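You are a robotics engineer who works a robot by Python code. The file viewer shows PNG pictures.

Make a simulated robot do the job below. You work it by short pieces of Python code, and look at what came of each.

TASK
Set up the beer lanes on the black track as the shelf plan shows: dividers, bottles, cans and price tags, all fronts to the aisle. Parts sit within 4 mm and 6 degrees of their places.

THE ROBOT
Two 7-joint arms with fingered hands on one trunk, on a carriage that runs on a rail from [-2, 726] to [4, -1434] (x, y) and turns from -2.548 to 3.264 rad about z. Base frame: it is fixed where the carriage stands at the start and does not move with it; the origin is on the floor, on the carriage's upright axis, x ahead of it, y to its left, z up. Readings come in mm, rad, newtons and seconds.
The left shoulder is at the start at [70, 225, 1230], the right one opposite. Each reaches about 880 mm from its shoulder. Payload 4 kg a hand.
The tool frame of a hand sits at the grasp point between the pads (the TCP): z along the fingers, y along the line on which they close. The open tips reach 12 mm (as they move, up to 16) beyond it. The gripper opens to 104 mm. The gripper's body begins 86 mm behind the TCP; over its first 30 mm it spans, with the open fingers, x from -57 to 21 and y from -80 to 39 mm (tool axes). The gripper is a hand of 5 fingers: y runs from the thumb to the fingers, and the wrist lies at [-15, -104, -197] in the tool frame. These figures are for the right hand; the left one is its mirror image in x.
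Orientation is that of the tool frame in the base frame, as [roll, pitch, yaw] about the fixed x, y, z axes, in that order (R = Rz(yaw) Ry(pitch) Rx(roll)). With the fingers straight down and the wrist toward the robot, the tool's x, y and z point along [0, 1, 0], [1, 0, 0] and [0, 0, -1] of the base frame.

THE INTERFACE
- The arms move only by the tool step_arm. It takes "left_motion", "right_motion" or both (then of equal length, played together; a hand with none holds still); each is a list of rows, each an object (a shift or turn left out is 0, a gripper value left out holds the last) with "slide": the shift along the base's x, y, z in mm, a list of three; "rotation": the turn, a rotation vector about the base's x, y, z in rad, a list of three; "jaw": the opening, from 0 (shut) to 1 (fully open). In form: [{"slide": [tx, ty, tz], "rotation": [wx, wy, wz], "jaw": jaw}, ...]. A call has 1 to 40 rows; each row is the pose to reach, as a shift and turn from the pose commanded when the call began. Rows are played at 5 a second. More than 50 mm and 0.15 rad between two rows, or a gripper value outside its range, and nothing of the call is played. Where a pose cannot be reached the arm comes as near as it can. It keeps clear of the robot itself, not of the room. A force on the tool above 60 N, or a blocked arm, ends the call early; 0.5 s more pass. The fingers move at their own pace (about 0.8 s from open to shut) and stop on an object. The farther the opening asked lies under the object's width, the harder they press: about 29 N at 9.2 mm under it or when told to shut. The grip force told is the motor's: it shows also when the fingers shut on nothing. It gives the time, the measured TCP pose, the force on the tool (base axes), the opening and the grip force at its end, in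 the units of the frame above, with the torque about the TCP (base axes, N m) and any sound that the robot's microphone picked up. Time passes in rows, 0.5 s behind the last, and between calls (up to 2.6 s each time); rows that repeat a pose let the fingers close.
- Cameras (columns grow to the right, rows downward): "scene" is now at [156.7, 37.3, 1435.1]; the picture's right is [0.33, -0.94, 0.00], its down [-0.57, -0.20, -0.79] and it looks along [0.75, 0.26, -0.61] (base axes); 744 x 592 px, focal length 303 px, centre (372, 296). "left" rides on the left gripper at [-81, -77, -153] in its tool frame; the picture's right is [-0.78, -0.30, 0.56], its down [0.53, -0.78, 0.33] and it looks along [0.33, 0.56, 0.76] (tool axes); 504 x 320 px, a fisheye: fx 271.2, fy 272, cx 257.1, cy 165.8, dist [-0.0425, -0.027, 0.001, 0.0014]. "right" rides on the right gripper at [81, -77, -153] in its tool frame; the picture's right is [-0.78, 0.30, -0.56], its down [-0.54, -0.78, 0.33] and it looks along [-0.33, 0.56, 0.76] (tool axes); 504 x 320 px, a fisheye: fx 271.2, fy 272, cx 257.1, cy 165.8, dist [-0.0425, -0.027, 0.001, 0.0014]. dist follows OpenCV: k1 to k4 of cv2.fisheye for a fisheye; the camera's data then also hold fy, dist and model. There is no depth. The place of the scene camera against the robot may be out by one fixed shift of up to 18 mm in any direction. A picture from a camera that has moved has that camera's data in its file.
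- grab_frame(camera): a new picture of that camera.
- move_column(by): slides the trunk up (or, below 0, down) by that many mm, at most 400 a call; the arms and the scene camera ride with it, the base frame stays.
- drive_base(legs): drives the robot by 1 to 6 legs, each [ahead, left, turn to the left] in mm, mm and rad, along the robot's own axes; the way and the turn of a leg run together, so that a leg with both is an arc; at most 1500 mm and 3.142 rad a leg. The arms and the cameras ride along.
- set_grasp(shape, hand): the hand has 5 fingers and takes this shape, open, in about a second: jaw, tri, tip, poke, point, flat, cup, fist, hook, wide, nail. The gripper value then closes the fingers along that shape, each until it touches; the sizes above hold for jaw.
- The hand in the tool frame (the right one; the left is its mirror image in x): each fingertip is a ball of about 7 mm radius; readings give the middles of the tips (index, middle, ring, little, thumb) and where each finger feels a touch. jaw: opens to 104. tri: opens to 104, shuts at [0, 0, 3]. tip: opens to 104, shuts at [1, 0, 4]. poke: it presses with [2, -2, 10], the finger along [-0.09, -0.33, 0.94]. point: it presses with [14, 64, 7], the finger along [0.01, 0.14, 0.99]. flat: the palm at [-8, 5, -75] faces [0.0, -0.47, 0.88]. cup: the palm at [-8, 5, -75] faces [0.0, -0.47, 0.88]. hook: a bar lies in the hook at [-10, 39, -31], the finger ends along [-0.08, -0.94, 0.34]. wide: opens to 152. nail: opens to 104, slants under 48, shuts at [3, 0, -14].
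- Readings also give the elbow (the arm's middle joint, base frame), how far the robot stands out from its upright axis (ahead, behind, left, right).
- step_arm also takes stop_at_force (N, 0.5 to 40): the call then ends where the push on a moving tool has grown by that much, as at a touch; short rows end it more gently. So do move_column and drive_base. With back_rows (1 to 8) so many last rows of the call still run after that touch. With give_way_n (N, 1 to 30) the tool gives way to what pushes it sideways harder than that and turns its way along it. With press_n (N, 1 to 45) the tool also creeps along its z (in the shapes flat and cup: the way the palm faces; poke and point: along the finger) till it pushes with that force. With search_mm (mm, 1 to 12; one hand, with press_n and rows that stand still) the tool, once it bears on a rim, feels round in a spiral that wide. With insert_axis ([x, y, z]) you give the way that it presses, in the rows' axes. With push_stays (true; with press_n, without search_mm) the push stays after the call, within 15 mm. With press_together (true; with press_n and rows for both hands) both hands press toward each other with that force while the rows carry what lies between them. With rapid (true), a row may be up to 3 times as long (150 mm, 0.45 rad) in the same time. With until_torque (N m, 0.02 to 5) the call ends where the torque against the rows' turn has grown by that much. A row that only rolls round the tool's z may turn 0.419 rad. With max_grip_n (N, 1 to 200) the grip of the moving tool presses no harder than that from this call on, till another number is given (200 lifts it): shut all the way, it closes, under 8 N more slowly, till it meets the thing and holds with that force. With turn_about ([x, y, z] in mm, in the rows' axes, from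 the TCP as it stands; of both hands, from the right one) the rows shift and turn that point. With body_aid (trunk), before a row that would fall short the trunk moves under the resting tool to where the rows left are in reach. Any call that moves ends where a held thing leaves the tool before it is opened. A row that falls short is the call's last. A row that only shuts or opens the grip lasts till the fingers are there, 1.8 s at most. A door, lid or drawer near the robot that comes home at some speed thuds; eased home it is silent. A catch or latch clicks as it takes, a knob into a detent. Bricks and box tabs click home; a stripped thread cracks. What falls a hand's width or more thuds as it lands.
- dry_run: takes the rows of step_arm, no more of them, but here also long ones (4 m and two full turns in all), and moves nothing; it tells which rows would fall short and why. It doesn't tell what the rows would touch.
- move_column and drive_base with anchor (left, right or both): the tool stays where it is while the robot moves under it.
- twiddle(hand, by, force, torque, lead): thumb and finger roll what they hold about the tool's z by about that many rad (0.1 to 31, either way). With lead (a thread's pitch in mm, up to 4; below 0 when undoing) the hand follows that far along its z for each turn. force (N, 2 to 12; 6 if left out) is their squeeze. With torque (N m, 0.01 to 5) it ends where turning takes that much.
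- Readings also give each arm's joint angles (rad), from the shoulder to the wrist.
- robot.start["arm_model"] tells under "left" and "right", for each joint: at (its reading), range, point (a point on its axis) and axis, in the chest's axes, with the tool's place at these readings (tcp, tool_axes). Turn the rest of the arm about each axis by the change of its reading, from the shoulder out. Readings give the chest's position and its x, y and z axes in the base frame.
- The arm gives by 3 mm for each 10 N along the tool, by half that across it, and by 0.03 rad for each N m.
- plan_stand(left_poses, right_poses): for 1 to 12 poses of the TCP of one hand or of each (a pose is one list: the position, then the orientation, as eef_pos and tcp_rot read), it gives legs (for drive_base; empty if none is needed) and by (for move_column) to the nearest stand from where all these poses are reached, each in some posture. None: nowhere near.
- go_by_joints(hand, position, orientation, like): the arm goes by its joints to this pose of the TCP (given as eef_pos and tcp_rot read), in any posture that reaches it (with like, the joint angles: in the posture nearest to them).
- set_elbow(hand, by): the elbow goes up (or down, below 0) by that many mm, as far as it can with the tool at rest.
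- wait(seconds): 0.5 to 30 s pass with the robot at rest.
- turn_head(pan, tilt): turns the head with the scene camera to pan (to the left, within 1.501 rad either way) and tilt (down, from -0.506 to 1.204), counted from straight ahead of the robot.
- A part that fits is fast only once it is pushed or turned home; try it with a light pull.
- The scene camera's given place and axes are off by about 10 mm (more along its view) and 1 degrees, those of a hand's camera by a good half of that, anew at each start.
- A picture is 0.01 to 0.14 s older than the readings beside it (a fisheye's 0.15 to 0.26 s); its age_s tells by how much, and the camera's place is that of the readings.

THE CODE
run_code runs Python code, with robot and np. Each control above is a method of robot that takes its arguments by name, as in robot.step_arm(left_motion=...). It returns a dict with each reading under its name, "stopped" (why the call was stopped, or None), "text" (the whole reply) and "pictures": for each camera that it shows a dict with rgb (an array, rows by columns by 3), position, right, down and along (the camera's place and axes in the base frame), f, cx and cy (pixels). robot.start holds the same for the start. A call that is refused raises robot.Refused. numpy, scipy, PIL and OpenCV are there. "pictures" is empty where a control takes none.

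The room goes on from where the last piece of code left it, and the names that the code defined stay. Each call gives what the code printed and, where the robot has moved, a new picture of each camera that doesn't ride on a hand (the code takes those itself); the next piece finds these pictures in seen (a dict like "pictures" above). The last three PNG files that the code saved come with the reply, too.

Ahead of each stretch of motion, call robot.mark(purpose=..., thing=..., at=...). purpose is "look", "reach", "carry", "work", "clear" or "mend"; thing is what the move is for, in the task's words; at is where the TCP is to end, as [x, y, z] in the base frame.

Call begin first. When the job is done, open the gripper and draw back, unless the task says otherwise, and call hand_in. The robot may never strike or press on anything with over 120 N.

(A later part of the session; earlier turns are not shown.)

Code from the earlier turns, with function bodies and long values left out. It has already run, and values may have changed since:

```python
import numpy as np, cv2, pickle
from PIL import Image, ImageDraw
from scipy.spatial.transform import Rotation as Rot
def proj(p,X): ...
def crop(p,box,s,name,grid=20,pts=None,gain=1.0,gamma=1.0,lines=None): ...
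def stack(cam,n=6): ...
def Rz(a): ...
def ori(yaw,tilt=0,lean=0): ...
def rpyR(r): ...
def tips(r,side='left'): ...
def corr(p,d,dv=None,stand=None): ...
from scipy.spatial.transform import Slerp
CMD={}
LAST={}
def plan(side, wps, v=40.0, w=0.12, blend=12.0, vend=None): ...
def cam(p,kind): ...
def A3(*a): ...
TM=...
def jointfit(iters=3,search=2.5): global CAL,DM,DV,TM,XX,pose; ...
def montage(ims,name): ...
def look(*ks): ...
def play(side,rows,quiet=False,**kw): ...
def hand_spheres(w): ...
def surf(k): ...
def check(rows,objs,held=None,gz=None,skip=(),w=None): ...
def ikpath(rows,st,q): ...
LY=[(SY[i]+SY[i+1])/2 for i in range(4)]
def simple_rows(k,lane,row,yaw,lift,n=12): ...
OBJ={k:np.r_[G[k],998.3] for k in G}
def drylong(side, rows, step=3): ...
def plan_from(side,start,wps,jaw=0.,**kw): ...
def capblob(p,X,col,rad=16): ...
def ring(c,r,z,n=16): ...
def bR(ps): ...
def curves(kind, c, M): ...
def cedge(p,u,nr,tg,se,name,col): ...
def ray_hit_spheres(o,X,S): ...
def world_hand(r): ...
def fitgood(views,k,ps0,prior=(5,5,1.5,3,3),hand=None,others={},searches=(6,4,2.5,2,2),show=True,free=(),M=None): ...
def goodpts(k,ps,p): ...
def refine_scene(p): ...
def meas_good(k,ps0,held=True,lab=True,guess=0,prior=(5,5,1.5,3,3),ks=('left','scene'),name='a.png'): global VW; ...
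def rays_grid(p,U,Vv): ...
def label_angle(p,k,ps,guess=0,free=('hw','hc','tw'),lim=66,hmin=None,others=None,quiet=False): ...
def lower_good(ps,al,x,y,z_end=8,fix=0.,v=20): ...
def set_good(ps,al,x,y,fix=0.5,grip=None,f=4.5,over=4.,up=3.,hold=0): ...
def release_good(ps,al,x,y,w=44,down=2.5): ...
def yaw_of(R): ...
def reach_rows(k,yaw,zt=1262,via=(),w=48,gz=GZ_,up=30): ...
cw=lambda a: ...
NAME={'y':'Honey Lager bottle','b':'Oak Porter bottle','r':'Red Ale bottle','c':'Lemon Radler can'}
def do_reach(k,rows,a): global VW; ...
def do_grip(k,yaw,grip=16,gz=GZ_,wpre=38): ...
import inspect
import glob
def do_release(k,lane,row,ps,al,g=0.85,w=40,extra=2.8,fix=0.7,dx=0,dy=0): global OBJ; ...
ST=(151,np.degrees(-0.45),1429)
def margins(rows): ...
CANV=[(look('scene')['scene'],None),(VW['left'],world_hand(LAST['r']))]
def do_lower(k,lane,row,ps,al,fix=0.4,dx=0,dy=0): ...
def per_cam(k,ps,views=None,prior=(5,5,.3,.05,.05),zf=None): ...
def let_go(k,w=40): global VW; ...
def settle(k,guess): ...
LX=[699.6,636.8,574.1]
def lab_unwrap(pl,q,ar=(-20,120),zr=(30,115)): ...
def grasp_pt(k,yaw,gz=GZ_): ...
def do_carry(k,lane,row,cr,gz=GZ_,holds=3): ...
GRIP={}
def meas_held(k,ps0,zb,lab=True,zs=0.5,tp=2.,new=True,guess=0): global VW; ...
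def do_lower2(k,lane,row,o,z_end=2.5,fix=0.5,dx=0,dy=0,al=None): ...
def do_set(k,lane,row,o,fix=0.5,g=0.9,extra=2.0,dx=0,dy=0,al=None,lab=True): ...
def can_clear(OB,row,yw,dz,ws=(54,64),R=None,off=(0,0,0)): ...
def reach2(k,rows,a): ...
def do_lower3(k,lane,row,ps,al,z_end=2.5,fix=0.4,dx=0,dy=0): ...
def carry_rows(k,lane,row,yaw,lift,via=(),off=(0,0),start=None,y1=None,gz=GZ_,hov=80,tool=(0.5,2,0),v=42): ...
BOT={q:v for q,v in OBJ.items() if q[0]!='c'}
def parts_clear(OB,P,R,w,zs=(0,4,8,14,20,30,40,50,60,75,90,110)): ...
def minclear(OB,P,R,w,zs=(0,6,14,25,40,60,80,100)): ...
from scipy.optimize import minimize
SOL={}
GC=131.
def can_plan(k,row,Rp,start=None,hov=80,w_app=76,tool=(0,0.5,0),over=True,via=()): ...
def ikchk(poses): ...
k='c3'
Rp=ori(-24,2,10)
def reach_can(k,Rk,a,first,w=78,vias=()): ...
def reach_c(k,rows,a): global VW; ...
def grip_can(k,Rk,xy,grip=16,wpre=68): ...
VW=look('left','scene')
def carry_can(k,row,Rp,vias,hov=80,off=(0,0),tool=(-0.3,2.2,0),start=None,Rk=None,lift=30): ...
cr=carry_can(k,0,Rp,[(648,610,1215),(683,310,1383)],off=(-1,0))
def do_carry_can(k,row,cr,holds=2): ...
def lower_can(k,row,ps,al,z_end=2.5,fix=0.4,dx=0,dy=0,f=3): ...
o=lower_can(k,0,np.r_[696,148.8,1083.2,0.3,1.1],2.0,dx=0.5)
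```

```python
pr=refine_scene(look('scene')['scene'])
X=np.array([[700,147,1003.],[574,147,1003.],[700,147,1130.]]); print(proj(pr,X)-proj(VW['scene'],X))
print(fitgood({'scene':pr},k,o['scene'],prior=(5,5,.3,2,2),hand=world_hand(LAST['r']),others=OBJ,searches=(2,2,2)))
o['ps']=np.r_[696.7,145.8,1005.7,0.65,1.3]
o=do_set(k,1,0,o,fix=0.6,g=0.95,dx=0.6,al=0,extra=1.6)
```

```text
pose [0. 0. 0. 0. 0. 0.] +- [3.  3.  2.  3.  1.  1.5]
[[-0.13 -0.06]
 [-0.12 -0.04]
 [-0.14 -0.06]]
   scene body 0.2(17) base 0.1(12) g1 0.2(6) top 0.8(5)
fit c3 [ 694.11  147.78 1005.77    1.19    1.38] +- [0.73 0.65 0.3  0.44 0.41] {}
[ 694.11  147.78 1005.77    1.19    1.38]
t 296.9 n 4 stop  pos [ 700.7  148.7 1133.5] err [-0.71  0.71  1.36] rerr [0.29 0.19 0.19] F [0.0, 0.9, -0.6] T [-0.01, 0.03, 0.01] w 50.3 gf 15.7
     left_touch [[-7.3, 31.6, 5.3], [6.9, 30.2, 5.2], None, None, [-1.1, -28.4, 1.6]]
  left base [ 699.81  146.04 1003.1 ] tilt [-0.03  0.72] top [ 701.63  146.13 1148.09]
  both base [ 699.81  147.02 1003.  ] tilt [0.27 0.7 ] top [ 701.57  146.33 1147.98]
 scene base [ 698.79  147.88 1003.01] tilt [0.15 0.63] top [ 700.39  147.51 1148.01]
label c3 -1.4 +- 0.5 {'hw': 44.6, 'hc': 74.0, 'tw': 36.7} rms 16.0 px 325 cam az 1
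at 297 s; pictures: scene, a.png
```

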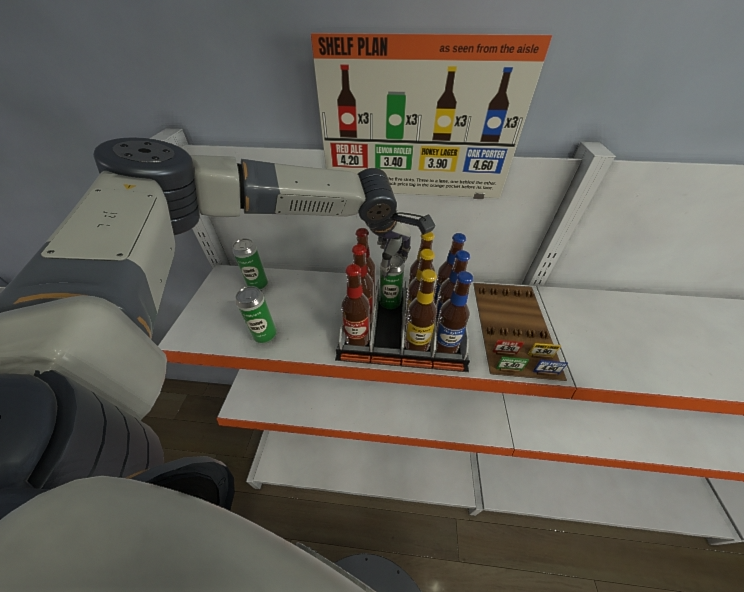

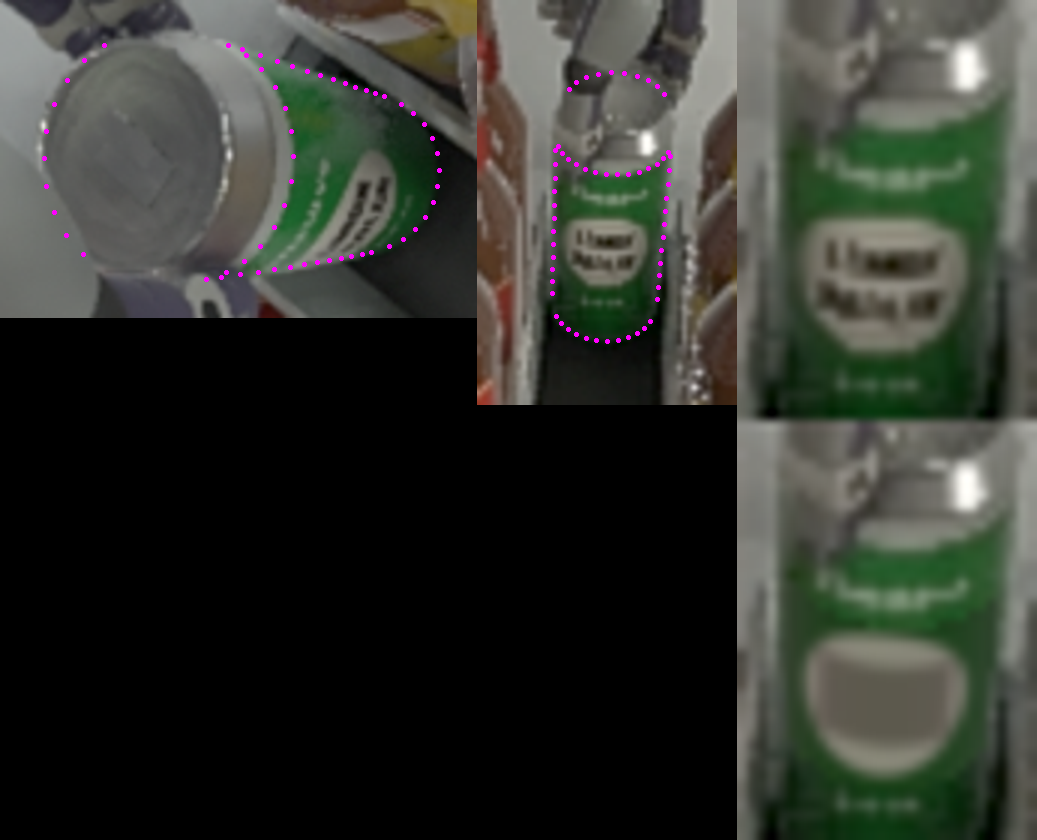

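```python
def let_go_can(k,w=68,sh=1.5):
    p_,R_=CMD['left']
    robot.mark(purpose='clear',thing=NAME['c'],at=(p_+[0,0,115]).tolist())
    d=R_[:,1]*sh; d[2]=0
    r=play('left',[(p_+d,R_,w/104)]); print(r['left_fingertips'])
    global VW
    VW=look('left','scene'); VW['scene']=corr(VW['scene'],np.zeros(6),DV['S7'])
let_go_can(k); o=settle(k,(700,147))
S=world_hand(LAST['r'])
crop(VW['scene'],(340,160,450,320),8,'b.png',gamma=.7,grid=0,pts=S[:,:3])
```

```text
t 297.6 n 1 stop  pos [ 702.3  148.9 1132.2] err [-0.44  1.56  0.06] rerr [0.39 0.27 0.25] F [0.7, 0.1, -0.3] T [0.0, -0.01, -0.02] w 62.8 gf 0.1
[[-9.1, 40.2, 4.4], [7.4, 38.9, 3.9], [24.8, -3.5, -64.9], [37.2, -5.8, -70.2], [0.3, -37.4, 3.6]]
   left body 0.8(20) base 0.3(4) g1 0.2(11) top 0.8(7)
fit c3 [ 701.65  147.05 1003.13   -0.      0.01] +- [0.23 0.21 0.28 0.05 0.05] {}
   scene body 0.2(18) base 0.1(12) g1 0.1(8) top 0.9(4)
fit c3 [ 699.44  148.01 1002.94    0.      0.  ] +- [0.51 0.26 0.3  0.05 0.05] {}
label c3 -1.7 +- 0.5 {'hw': 44.7, 'hc': 74.0, 'tw': 35.5} rms 16.5 px 321 cam az 1
RESULT c3 [700.55 147.72] -1.7
at 298 s; pictures: scene, a.png, b.png
```

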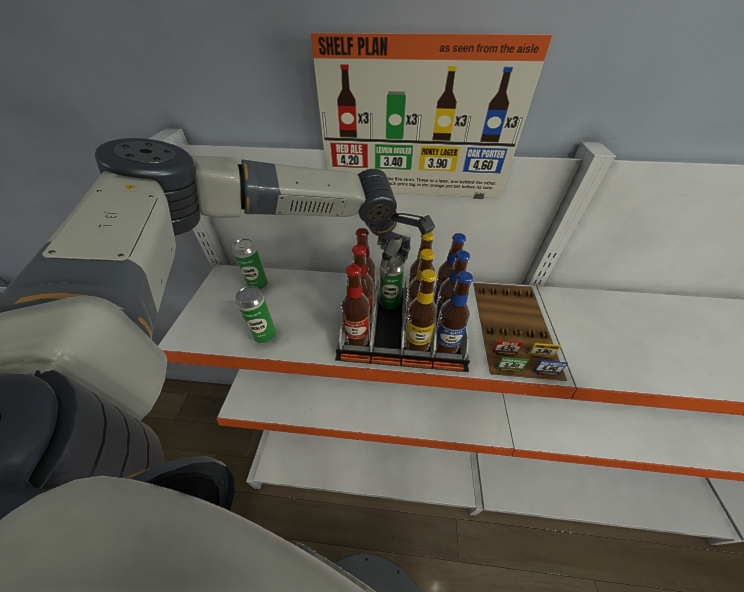

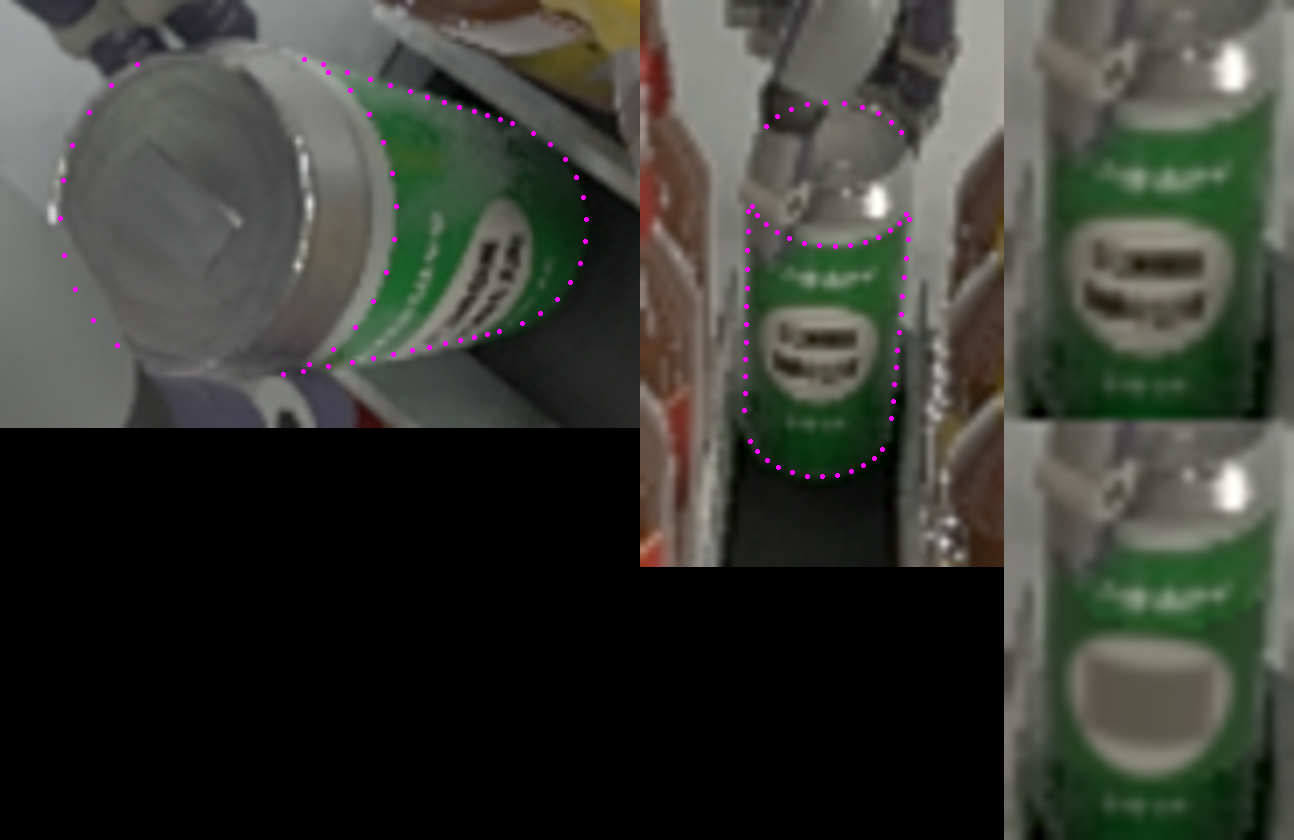

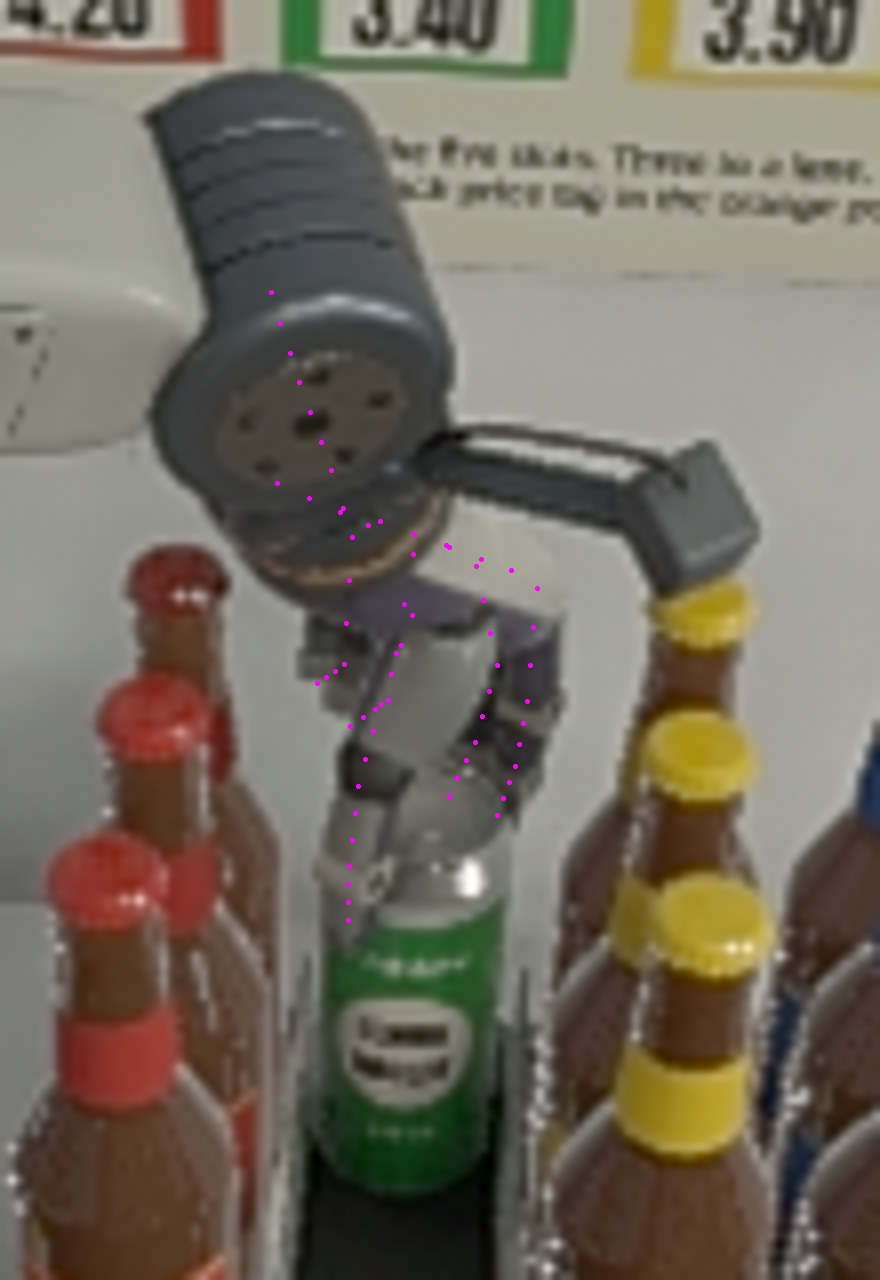

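```python
def draw_spheres(p,S,box,s=8,name='a.png',gamma=.6):
    I=crop(p,box,s,name,gamma=gamma,grid=0); M=Image.new('L',I.size,0); d=ImageDraw.Draw(M)
    for X in S:
        u=proj(p,X[:3]); v=X[:3]-p['position']; e=np.cross(v,[0,0,1.]); e/=np.linalg.norm(e); e2=np.cross(v,e); e2/=np.linalg.norm(e2)
        P=proj(p,X[:3]+X[3]*(np.cos(np.linspace(0,6.28,24))[:,None]*e+np.sin(np.linspace(0,6.28,24))[:,None]*e2))
        d.polygon([((q[0]+.5-box[0])*s,(q[1]+.5-box[1])*s) for q in P],fill=255)
    import cv2
    m=np.array(M); e=cv2.morphologyEx(m,cv2.MORPH_GRADIENT,np.ones((2,2),np.uint8))>0; A=np.array(I.convert('RGB')); A[e]=(255,0,255); I=Image.fromarray(A); I.save(name); return I
r=LAST['r']
def wh(r,w=None):
    S=hand_spheres(r['left_width'] if w is None else w).copy(); S[:,:3]=np.array(r['left_eef_pos'])+S[:,:3]@rpyR(r['left_tcp_rot']).T; return S
I1=draw_spheres(VW['scene'],wh(r),(345,160,445,290),8)
I2=draw_spheres(VW['left'],wh(r)[:36+16],(0,0,380,320),3)
montage([I1,I2],'a.png')
```

```text
at 298 s; pictures: a.png
```

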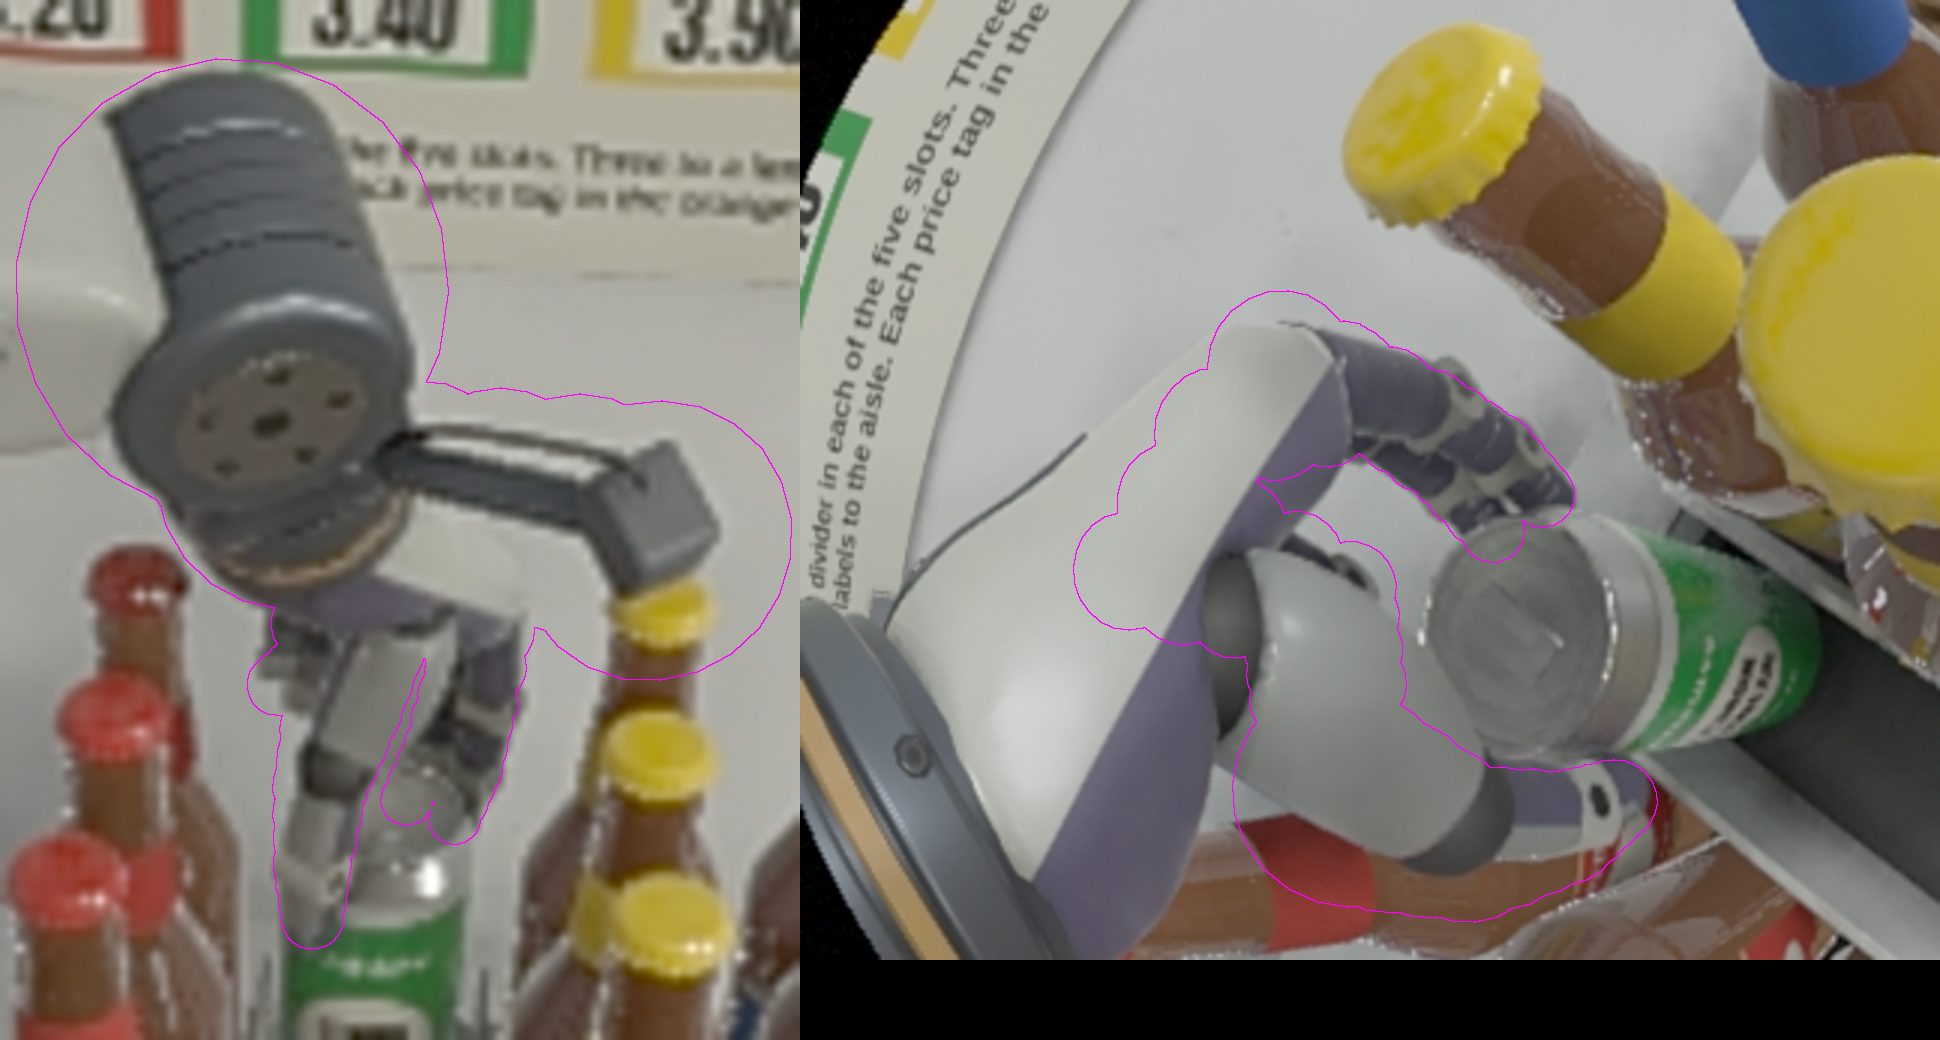

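```python
def both_clear(OB,C,R,wo=62):
    return min(minclear(OB,C-R@A3(-0.4,2.3,0),R,55),minclear(OB,C-R@A3(-0.4,0.3,0),R,wo))
for row in (1,2):
    OB=dict(BOT); OB['c3']=OBJ['c3']
    if row==2: OB['cm']=A3(637.2,LY[1],1002.9)
    C=A3(LX[row],LY[1],1002.9+GC)
    for y0 in (-135,-50,50):
        best=None
        for l0 in (-6,2):
            f=lambda x:-both_clear(OB,C,ori(x[0],np.clip(x[1],-5,5),np.clip(x[2],-12,12)))+0.02*abs(x[1])+0.02*abs(x[2])
            s=minimize(f,[y0,0,l0],method='Nelder-Mead',options=dict(maxfev=150,initial_simplex=np.array([[y0,0,l0],[y0+5,0,l0],[y0,3,l0],[y0,0,l0+4]])))
            if best is None or s.fun<best.fun: best=s
        x=best.x; SOL[row,y0]=x; R=ori(x[0],np.clip(x[1],-5,5),np.clip(x[2],-12,12))
        print(row,y0,x.round(1),'open',parts_clear(OB,C-R@A3(-0.4,0.3,0),R,62),'\n      grip',parts_clear(OB,C-R@A3(-0.4,2.3,0),R,55))
```

```text
1 -135 [-136.2    0.    -5.7] open {'thumb': (4.8, 'c3', 0, -4), 'mid': (4.8, 'yB', 0, 4), 'wrist': (5.4, 'rM', 0, -140), 'ring': (9.9, 'yB', 8, -78)} 
      grip {'wrist': (4.8, 'rM', 0, -140), 'thumb': (4.9, 'c3', 0, -11), 'mid': (6.4, 'yB', 0, 4), 'palm': (9.3, 'rM', 0, -125)}
1 -50 [-50.3   5.   -2.3] open {'idx': (3.1, 'yB', 0, -1), 'mid': (3.1, 'c3', 0, 4), 'palm': (4.1, 'rB', 0, -112), 'thumb': (9.2, 'rB', 0, 3)} 
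      grip {'palm': (3.1, 'rB', 0, -112), 'mid': (3.3, 'c3', 0, 0), 'idx': (5.0, 'yB', 0, -1), 'wrist': (9.0, 'rF', 0, -140)}
1 50 [48.7 -0.2 -5.7] open {'idx': (3.0, 'c3', 0, 3), 'mid': (3.0, 'rB', 0, 4), 'wrist': (3.6, 'yM', 0, -140), 'thumb': (8.7, 'yB', 0, -4)} 
      grip {'wrist': (3.0, 'yM', 0, -140), 'idx': (3.6, 'c3', 0, -1), 'mid': (4.9, 'rB', 0, 0), 'thumb': (9.1, 'yB', 0, -4)}
2 -135 [-135.9   -0.    -5.3] open {'thumb': (5.1, 'cm', 0, -4), 'mid': (5.1, 'yM', 0, 4), 'wrist': (5.8, 'rB', 0, -140), 'ring': (10.9, 'yM', 8, -78)} 
      grip {'wrist': (5.1, 'rB', 0, -140), 'thumb': (5.3, 'cm', 0, -4), 'mid': (6.8, 'yM', 0, 0), 'palm': (10.3, 'rB', 0, -125)}
2 -50 [-52.2   3.8  -1.5] open {'idx': (3.3, 'yM', 0, -1), 'mid': (3.3, 'cm', 4, 4), 'palm': (4.4, 'rF', 0, -112), 'thumb': (7.8, 'rF', 0, 3)} 
      grip {'palm': (3.3, 'rF', 0, -112), 'mid': (3.3, 'cm', 0, 0), 'idx': (5.4, 'yM', 0, -1), 'thumb': (8.3, 'rF', 0, -4)}
2 50 [ 51.1   1.9 -12. ] open {'idx': (4.6, 'cm', 0, 3), 'mid': (4.6, 'rF', 0, 4), 'palm': (5.0, 'yM', 0, -112), 'thumb': (6.4, 'yM', 0, -11)} 
      grip {'palm': (4.6, 'yM', 0, -112), 'idx': (5.1, 'cm', 0, 3), 'mid': (6.5, 'rF', 0, 4), 'thumb': (6.7, 'yM', 0, -11)}
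at 298 s; pictures: none, as the robot has not moved
```

```python
k='c1'; Rp=ori(-136.2,0,-5.5); Rk,a,b=can_plan(k,1,Rp)
p_=CMD['left'][0]
def reach_can2(Rk,a,zt=1262,w=78,ymid=300):
    p,R=CMD['left']; d=a[:2]-p[:2]; d/=np.linalg.norm(d); s=Slerp([0,1],Rot.from_matrix([R,Rk]))
    t=(ymid-p[1])/d[1]
    pts=[A3(p[0],p[1],zt-14),np.r_[p[:2]+d*22,zt],np.r_[p[:2]+d*t,zt-2],np.r_[a[:2]-d*28,a[2]+66],a+[0,0,42]]
    L=np.r_[0,np.cumsum(np.linalg.norm(np.diff(pts,axis=0),axis=1))]
    W=[(p+[0,0,22],None,None,10),(pts[0],None,None,28)]+[(q,s(min(l/L[-2],1)).as_matrix(),w/104,44 if i<len(L)-2 else 20) for i,(q,l) in enumerate(zip(pts[1:],L[1:]))]+[(a+[0,0,33],None,None,8)]
    return plan('left',W,w=0.14)
rows=reach_can2(Rk,a)
print(len(rows),check(rows[:3],OBJ)[0],check(rows[3:],OBJ,skip=(k,))[0],check(rows[3:],OBJ)[0])
cr=carry_can(k,1,Rp,[(575,405,1250),(612,290,1383)],off=(-3,0),start=a,Rk=Rk)
low=[(cr[-1][0]+[3,0,-z],Rp,55/104) for z in (10,40,80)]
print(len(cr),check(cr,OBJ,k,GC,w=55),check(low,OBJ,k,GC,w=55))
allr=rows+[(a,Rk,.6)]+cr+low
print(drylong('left',allr,2),margins(allr))
w_,m_,Q=ikpath(allr,ST,np.array(LAST['r']['left_joint angles']))
for q,j in zip(allr,Q): print(q[0],round(yaw_of(q[1])),j.round(2))
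```

```text
21 (np.float64(2.2), 'c3', 0.0) (np.float64(14.0), 'rM', 5.666666666666667) (np.float64(14.0), 'rM', 5.666666666666667)
20 ((np.float64(19.5), 'yB', 19.0), (np.float64(7.0), 'c3', 19.0)) ((np.float64(5.1), 'c3', 2.0), (np.float64(2.6), 'div1', 0.3333333333333333))
every row is in reach
left 
True (np.float64(0.0), array([1.29, 1.01, 1.03, 0.82, 0.53, 0.05, 1.07]), array([ 1.21,  0.74, -1.22,  1.02,  2.03, -1.61, -1.69]))
[ 702.74  147.34 1138.56] -26 [ 1.38  0.91 -1.53  1.53  1.11 -1.09  0.72]
[ 702.74  147.34 1148.58] -26 [ 1.38  0.91 -1.49  1.53  1.11 -1.12  0.71]
[ 702.74  147.34 1166.32] -26 [ 1.39  0.91 -1.46  1.54  1.12 -1.16  0.69]
[ 702.74  147.34 1193.35] -26 [ 1.42  0.92 -1.42  1.55  1.15 -1.22  0.67]
[ 702.7   147.43 1221.29] -26 [ 1.46  0.92 -1.4   1.56  1.18 -1.28  0.66]
[ 700.63  151.98 1246.42] -27 [ 1.49  0.93 -1.38  1.57  1.22 -1.31  0.61]
[ 692.06  170.72 1259.76] -34 [ 1.49  1.01 -1.35  1.61  1.3  -1.28  0.46]
[ 681.02  194.86 1261.56] -42 [ 1.47  1.1  -1.31  1.66  1.4  -1.23  0.28]
[ 669.47  220.11 1261.2 ] -50 [ 1.43  1.19 -1.28  1.68  1.51 -1.19  0.07]
[ 657.93  245.37 1260.82] -58 [ 1.39  1.27 -1.24  1.69  1.64 -1.17 -0.15]
[ 646.38  270.62 1260.43] -66 [ 1.35  1.33 -1.2   1.68  1.78 -1.18 -0.38]
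[ 634.96  295.59 1258.67] -74 [ 1.3   1.39 -1.17  1.66  1.91 -1.21 -0.61]
[ 624.22  319.09 1249.96] -82 [ 1.25  1.44 -1.15  1.63  2.02 -1.25 -0.83]
[ 613.98  341.48 1238.41] -89 [ 1.19  1.47 -1.14  1.59  2.12 -1.3  -1.05]
[ 603.54  364.31 1226.52] -97 [ 1.14  1.49 -1.14  1.55  2.2  -1.37 -1.26]
[ 593.1   387.14 1214.64] -105 [ 1.09  1.51 -1.13  1.5   2.25 -1.45 -1.46]
[ 582.75  409.77 1202.73] -113 [ 1.05  1.51 -1.13  1.44  2.28 -1.53 -1.64]
[ 574.    428.92 1190.38] -118 [ 1.01  1.53 -1.14  1.41  2.3  -1.58 -1.77]
[ 567.69  442.71 1177.64] -118 [ 0.97  1.55 -1.15  1.4   2.31 -1.57 -1.83]
[ 564.66  449.34 1167.57] -118 [ 0.93  1.56 -1.15  1.39  2.32 -1.55 -1.87]
[ 564.44  449.84 1162.25] -118 [ 0.91  1.55 -1.14  1.39  2.32 -1.54 -1.88]
[ 564.44  449.84 1129.25] -118 [ 0.85  1.52 -1.16  1.36  2.33 -1.49 -1.94]
[ 564.44  449.84 1138.24] -118 [ 0.85  1.53 -1.13  1.37  2.33 -1.5  -1.92]
[ 564.58  449.22 1152.72] -118 [ 0.85  1.54 -1.1   1.38  2.32 -1.53 -1.89]
[ 566.69  440.26 1178.07] -119 [ 0.88  1.54 -1.05  1.41  2.3  -1.58 -1.83]
[ 570.89  422.47 1214.55] -121 [ 0.94  1.51 -0.99  1.43  2.27 -1.66 -1.74]
[ 576.18  402.16 1250.63] -123 [ 1.02  1.46 -0.93  1.43  2.24 -1.75 -1.64]
[ 584.13  376.65 1282.75] -124 [ 1.12  1.38 -0.91  1.42  2.21 -1.83 -1.54]
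[ 592.77  349.78 1313.86] -126 [ 1.25  1.29 -0.93  1.38  2.2  -1.89 -1.46]
[ 601.41  322.89 1344.92] -128 [ 1.4   1.2  -1.    1.33  2.2  -1.94 -1.4 ]
[ 609.89  294.57 1372.93] -130 [ 1.54  1.11 -1.1   1.26  2.22 -1.96 -1.37]
[ 617.33  257.69 1382.67] -131 [ 1.62  1.02 -1.18  1.2   2.24 -1.94 -1.37]
[ 624.23  216.42 1383.  ] -133 [ 1.65  0.92 -1.24  1.15  2.24 -1.91 -1.38]
[ 630.98  175.79 1382.38] -135 [ 1.67  0.82 -1.28  1.07  2.24 -1.89 -1.39]
[ 635.14  150.77 1369.7 ] -136 [ 1.66  0.76 -1.3   1.02  2.23 -1.87 -1.42]
[ 635.59  148.09 1339.77] -136 [ 1.61  0.77 -1.3   1.05  2.21 -1.82 -1.45]
[ 635.59  148.07 1307.78] -136 [ 1.55  0.78 -1.3   1.08  2.19 -1.78 -1.48]
[ 635.59  148.07 1276.01] -136 [ 1.49  0.79 -1.29  1.1   2.17 -1.74 -1.51]
[ 635.59  148.07 1249.17] -136 [ 1.43  0.8  -1.28  1.11  2.15 -1.71 -1.54]
[ 635.59  148.07 1230.76] -136 [ 1.39  0.79 -1.27  1.11  2.13 -1.69 -1.56]
[ 635.59  148.07 1218.93] -136 [ 1.37  0.79 -1.26  1.1   2.11 -1.68 -1.57]
[ 635.59  148.07 1213.69] -136 [ 1.35  0.79 -1.25  1.1   2.1  -1.68 -1.58]
[ 638.59  148.07 1203.69] -136 [ 1.33  0.78 -1.24  1.08  2.09 -1.68 -1.6 ]
[ 638.59  148.07 1173.69] -136 [ 1.28  0.77 -1.23  1.06  2.06 -1.65 -1.64]
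[ 638.59  148.07 1133.69] -136 [ 1.21  0.74 -1.22  1.02  2.03 -1.61 -1.69]
at 298 s; pictures: scene
```

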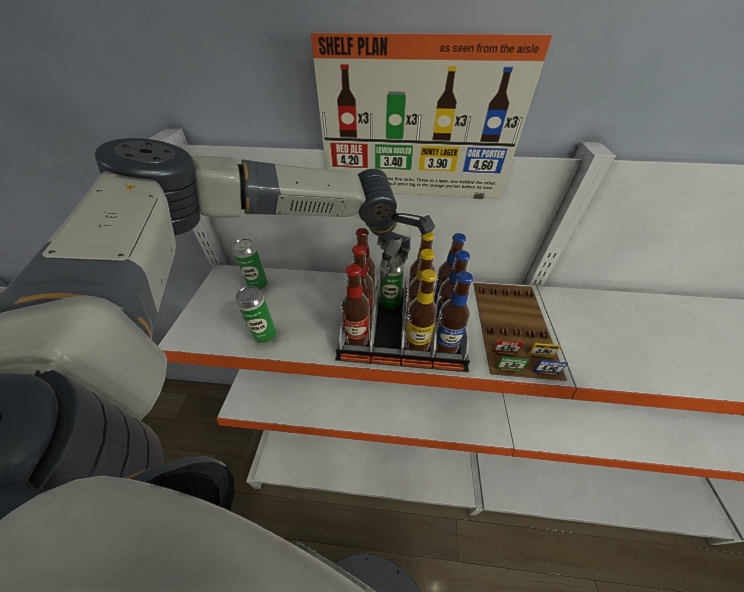

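```python
for i_ in range(3): rows[i_]=(rows[i_][0]+A3(-1,0,0),rows[i_][1],rows[i_][2])
q=reach_c(k,rows,a)
ps_=corr(look('scene')['scene'],np.zeros(6),DV['S7'])
x=fitgood({'scene':ps_},'c3',np.r_[OBJ['c3'],0,0],prior=(5,5,.05,.02,.02),others=OBJ); label_angle(ps_,'c3',x,0,span=8)
for q_ in ('rM','rB','rF','yF','yB','yM'): fitgood({'scene':ps_},q_,np.r_[OBJ[q_][:2],TM['zf'],0,0],prior=(5,5,.05,.02,.02),others=OBJ)
```

```text
t 302.4 n 22 stop  pos [ 562.9  450.5 1162.8] err [-1.54  0.66  0.55] rerr [ 0.07 -0.04  0.18] F [-0.1, -0.5, 0.1] T [-0.01, 0.04, 0.0] w 80.4 gf 0.0
[1.449, 1.567, -1.676, 1.401, 2.33, -1.541, -1.873] [325.6, 619.0, 1417.7] [[-8.8, 46.9, 3.5], [7.9, 46.0, 4.2], [24.8, -7.0, -56.4], [36.2, -9.2, -61.5], [-0.1, -47.6, 2.8]]
   left body 0.4(22) base 0.3(12) g1 0.2(12) top 1.3(10)
fit c1 [562.44 449.59 998.32   0.    -0.  ] +- [0.17 0.21 0.1  0.02 0.02] {}
   scene body 0.2(24) base 0.1(12) g1 0.1(12) top 0.6(10)
fit c3 [ 699.91  148.22 1002.92   -0.      0.  ] +- [0.35 0.22 0.05 0.02 0.02] {}
label c3 -1.5 +- 0.5 {'hw': 44.9, 'hc': 73.6, 'tw': 35.6} rms 16.7 px 321 cam az 1
   scene body 0.4(10) band 0.1(3) b1 0.1(3) b2 0.3(1) cap 0.1(10) top 0.2(6)
fit rM [ 698.64  218.3  1002.91    0.      0.  ] +- [0.49 0.28 0.05 0.02 0.02] {}
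   scene body 0.6(10) base 1.1(1) band 0.7(3) b1 0.0(4) b2 0.2(3) cap 0.2(9) top 0.3(6)
fit rB [ 637.55  217.31 1002.91    0.      0.  ] +- [0.43 0.3  0.05 0.02 0.02] {}
   scene body 0.5(23) base 0.9(2) band 0.2(6) b1 0.1(10) b2 0.1(7) cap 0.1(10) top 0.1(6)
fit rF [ 573.69  218.54 1002.91   -0.     -0.  ] +- [0.28 0.18 0.05 0.02 0.02] {}
   scene body 0.5(12) band 0.2(3) b1 0.2(2) b2 0.7(1) cap 0.2(10) top 0.2(6)
fit yF [ 700.33   75.62 1002.91    0.      0.  ] +- [0.51 0.28 0.05 0.02 0.02] {}
   scene body 0.5(11) base 1.0(1) band 0.5(3) b1 0.1(3) b2 0.1(2) cap 0.1(9) top 0.3(6)
fit yB [ 635.87   77.25 1002.91    0.      0.  ] +- [0.43 0.26 0.05 0.02 0.02] {}
   scene body 0.3(20) base 0.1(1) band 0.5(5) b1 0.1(10) b2 0.1(8) cap 0.3(9) top 0.2(6)
fit yM [ 572.28   75.42 1002.91   -0.     -0.  ] +- [0.27 0.19 0.05 0.02 0.02] {}
at 302 s; pictures: scene, a.png
```

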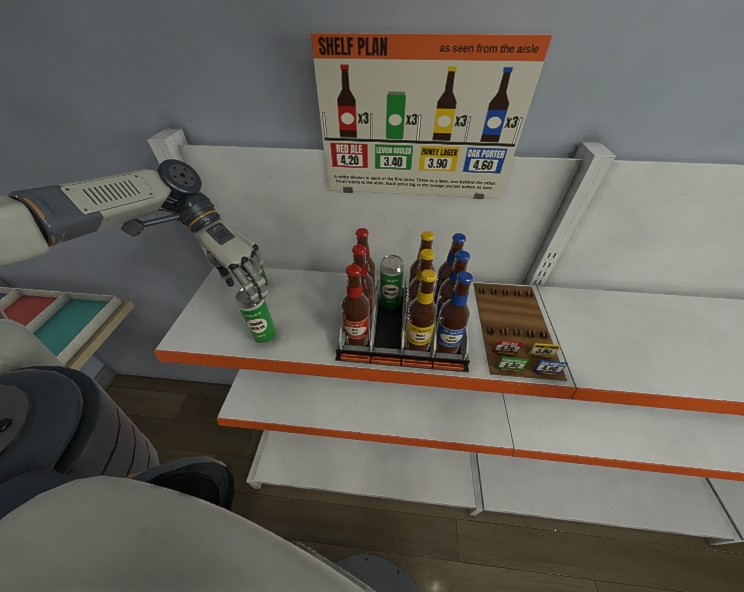

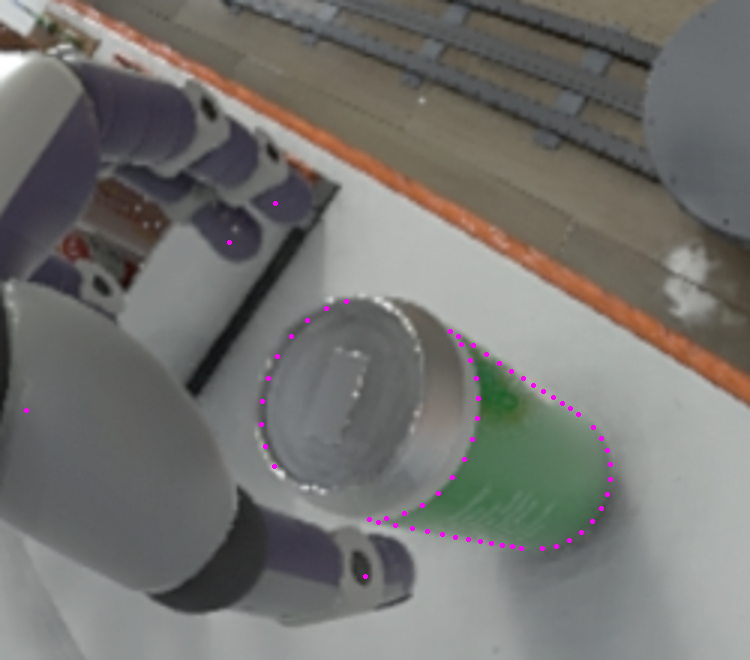

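```python
g=robot.grab_frame(camera='left'); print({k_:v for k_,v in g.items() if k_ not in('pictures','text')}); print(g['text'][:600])
r=LAST['r']; Rm=rpyR(r['left_tcp_rot']); pp=g['pictures']['left']
print('cam in tool',Rm.T@(np.array(pp['position'])-r['left_eef_pos']),Rm.T@np.array(pp['along']),Rm.T@np.array(pp['right']))
pp=VW['left']; print('cam in tool (cal)',Rm.T@(np.array(pp['position'])-r['left_eef_pos']),Rm.T@np.array(pp['along']),Rm.T@np.array(pp['right']))
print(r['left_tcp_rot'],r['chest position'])
src=''.join(open(f).read() for f in sorted(glob.glob('lib*.py')))
for nm in ('def look','def tips','def cam('):
    i=src.rindex(nm); print(src[i:i+700]); print('---')
```

```text
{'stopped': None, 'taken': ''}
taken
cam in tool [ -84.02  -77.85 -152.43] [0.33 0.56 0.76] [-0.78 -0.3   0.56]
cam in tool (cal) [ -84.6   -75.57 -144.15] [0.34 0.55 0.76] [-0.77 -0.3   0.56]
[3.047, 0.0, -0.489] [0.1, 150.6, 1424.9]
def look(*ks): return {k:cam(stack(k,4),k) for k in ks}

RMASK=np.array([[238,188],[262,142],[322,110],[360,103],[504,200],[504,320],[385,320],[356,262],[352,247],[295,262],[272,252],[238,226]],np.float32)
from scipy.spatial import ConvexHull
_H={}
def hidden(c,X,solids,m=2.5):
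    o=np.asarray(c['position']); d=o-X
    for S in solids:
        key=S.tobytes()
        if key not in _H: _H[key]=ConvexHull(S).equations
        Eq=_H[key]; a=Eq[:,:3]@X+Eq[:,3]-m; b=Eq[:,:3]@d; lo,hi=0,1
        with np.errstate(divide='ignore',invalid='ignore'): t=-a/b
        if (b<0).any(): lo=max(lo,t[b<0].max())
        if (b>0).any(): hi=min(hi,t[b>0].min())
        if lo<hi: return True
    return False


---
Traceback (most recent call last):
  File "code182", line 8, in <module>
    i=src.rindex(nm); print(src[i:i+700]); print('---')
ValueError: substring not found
at 302 s; pictures: none, as the robot has not moved
```

```python
r=robot.wait(seconds=0.5); LAST['r']=r
print(r['left_eef_pos'],CMD['left'][0],r['left_tcp_rot'],r['left_joint angles'],r['chest position'])
VW=look('left','scene'); hd=world_hand(r)
q=fitgood({'left':VW['left']},k,np.r_[OBJ[k],0,0],prior=(5,5,.1,.02,.02),others=OBJ,hand=hd)
crop(VW['left'],(150,90,400,310),3,'a.png',gamma=.7,grid=0,pts=np.r_[goodpts(k,q,VW['left']),tips(r,'left')])
```

```text
[563.0, 450.3, 1163.1] [ 564.44  449.84 1162.25] [3.047, -0.002, -0.489] [1.449, 1.567, -1.674, 1.403, 2.328, -1.541, -1.873] [0.1, 150.6, 1424.9]
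   left body 0.5(23) base 0.3(12) g1 0.2(11) top 1.1(9)
fit c1 [562.42 449.51 998.32   0.    -0.  ] +- [0.17 0.21 0.1  0.02 0.02] {}
at 303 s; pictures: scene, a.png
```

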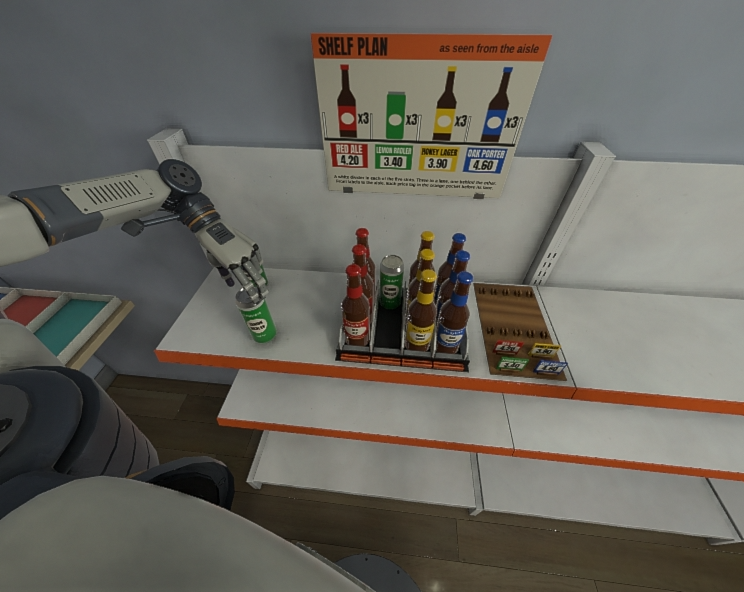

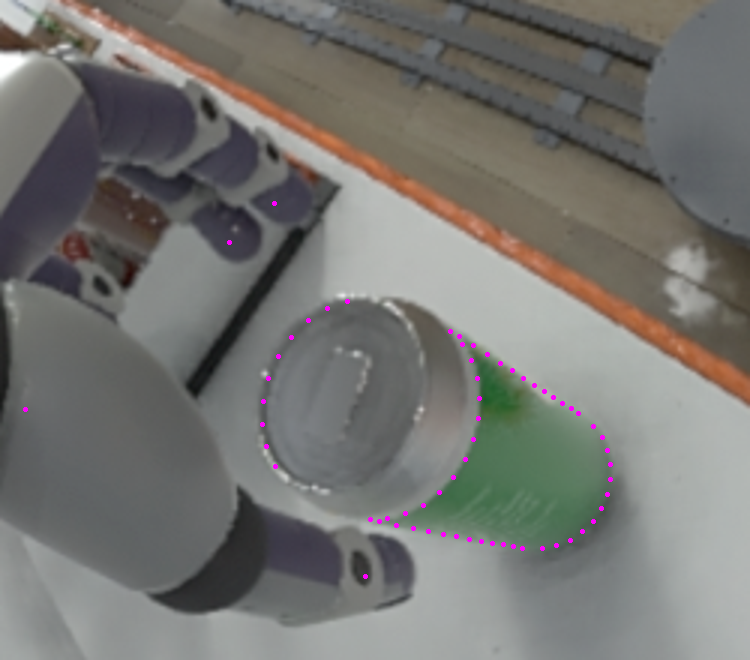

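```python
S0=hand_spheres(50)[:-4]
idx=np.arange(56,76)
for pl,hd_ in CANV[1:]+[(VW['left'],hd)]:
    A=S0[idx,:3]; B=hd_[idx,:3]; Rr,_=Rot.align_vectors(B-B.mean(0),A-A.mean(0)); Rm=Rr.as_matrix(); t=B.mean(0)-Rm@A.mean(0)
    print(t.round(0),round(yaw_of(Rm)),Rm.T@(pl['position']-t),(Rm.T@pl['along']*100).round(1),(Rm.T@pl['right']*100).round(1))
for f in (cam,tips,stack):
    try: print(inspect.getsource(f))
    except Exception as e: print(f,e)
import re
print([m.start() for m in re.finditer('def cam',src)])
for m in re.finditer(r'def (cam|tips|stack)\(',src): print(src[m.start():m.start()+600]); print('---')
```

```text
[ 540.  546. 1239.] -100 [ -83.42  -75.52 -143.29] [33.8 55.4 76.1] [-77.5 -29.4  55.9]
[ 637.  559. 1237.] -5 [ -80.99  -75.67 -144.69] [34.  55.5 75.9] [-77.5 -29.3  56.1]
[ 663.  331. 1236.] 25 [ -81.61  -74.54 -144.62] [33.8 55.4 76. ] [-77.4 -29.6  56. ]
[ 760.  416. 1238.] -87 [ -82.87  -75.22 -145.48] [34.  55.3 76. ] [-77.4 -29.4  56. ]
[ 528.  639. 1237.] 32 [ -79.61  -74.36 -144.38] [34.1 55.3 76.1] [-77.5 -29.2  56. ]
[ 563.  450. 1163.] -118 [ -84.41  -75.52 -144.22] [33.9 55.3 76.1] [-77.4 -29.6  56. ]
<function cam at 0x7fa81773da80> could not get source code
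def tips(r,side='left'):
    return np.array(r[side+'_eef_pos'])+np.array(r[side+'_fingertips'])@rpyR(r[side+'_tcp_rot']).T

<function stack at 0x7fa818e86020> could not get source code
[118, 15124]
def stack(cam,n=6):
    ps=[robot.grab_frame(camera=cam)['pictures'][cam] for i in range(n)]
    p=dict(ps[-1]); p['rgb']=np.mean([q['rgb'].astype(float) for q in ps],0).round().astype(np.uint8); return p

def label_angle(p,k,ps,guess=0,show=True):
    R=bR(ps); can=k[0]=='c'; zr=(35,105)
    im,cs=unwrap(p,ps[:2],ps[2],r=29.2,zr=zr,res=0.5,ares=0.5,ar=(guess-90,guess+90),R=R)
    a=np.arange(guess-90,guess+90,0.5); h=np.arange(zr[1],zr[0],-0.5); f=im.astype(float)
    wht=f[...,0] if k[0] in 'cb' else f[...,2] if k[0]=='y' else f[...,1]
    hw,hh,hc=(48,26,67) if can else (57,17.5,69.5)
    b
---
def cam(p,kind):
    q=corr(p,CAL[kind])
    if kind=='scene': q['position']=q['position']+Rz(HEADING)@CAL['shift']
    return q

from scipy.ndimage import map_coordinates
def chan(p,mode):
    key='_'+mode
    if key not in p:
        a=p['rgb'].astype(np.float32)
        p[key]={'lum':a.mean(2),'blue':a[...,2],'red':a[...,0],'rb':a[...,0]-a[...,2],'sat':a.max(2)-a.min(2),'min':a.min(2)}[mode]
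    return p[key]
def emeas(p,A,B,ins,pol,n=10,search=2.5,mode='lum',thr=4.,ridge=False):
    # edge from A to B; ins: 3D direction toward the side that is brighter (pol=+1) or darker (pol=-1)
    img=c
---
at 303 s; pictures: none, as the robot has not moved
```

```python
CT=A3(-81.0,-75.3,-144.5)
def hand_off(r=None,pl=None):
    r=r or LAST['r']; pl=pl or VW['left']; R=rpyR(r['left_tcp_rot']); return pl['position']-R@CT-np.array(r['left_eef_pos'])
def world_hand(r):
    S=hand_spheres(max(r['left_width'],0)+4)[:-4].copy(); S[:,:3]=np.array(r['left_eef_pos'])+hand_off(r)+S[:,:3]@rpyR(r['left_tcp_rot']).T; return S
off=hand_off(); print('offset',off)
def grip_can(k,Rk,xy,grip=16,wpre=70):
    r=LAST['r']; e=np.array(r['left_eef_pos'])-CMD['left'][0]; CMD['left'][0]=CMD['left'][0]+0.6*e
    off=hand_off(); a=np.r_[xy-off[:2],998.3+GC]-Rk@A3(-0.3,1.8,0)
    rows=plan('left',[(a+[0,0,17],Rk,None,12),(a,None,wpre/104,10)],blend=4)
    r=play('left',rows+[(a,Rk,0.0)],max_grip_n=grip); print(r['left_fingertips'])
    t=r.get('left_touch'); assert t and t[4] is not None and t[0] is not None and t[1] is not None and not r['stopped'], 'grip'
    GRIP['h']=r['left_eef_pos'][2]-998.3
    return r
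r=grip_can(k,Rk,q[:2])
VW=look('left','scene'); S=world_hand(r)
q=fitgood({'left':VW['left']},k,np.r_[q[:3],0,0],prior=(5,5,.1,.02,.02),others=OBJ,hand=S)
print('in tool',rpyR(r['left_tcp_rot']).T@(q[:3]+[0,0,GC]-r['left_eef_pos']-hand_off()),hand_off())
Sw=wh(r); Sw[:,:3]+=hand_off()
draw_spheres(corr(VW['scene'],np.zeros(6),DV['S7']),Sw,(150,150,310,350),6)
```

```text
offset [-2.92  1.78 -0.31]
t 305.3 n 5 stop  pos [ 565.9  450.4 1129.5] err [-0.56  1.23  0.37] rerr [ 0.02 -0.14  0.18] F [0.1, -0.9, 0.3] T [0.02, -0.01, -0.03] w 51.1 gf 15.3
     left_touch [[-7.9, 28.2, 3.7], [8.1, 26.6, 3.2], None, None, [-1.7, -28.9, 2.8]]
[[-8.4, 32.1, 3.7], [9.1, 32.4, 4.0], [24.9, -7.2, -56.5], [36.6, -8.1, -64.1], [0.2, -34.3, 3.0]]
   left body 0.5(17) base 0.7(11) g1 0.1(10) top 1.5(6)
fit c1 [562.4  448.82 998.3   -0.     0.  ] +- [0.17 0.22 0.1  0.02 0.02] {}
in tool [-0.39  0.68  0.26] [-2.83 -1.14 -0.  ]
at 305 s; pictures: scene, a.png
```

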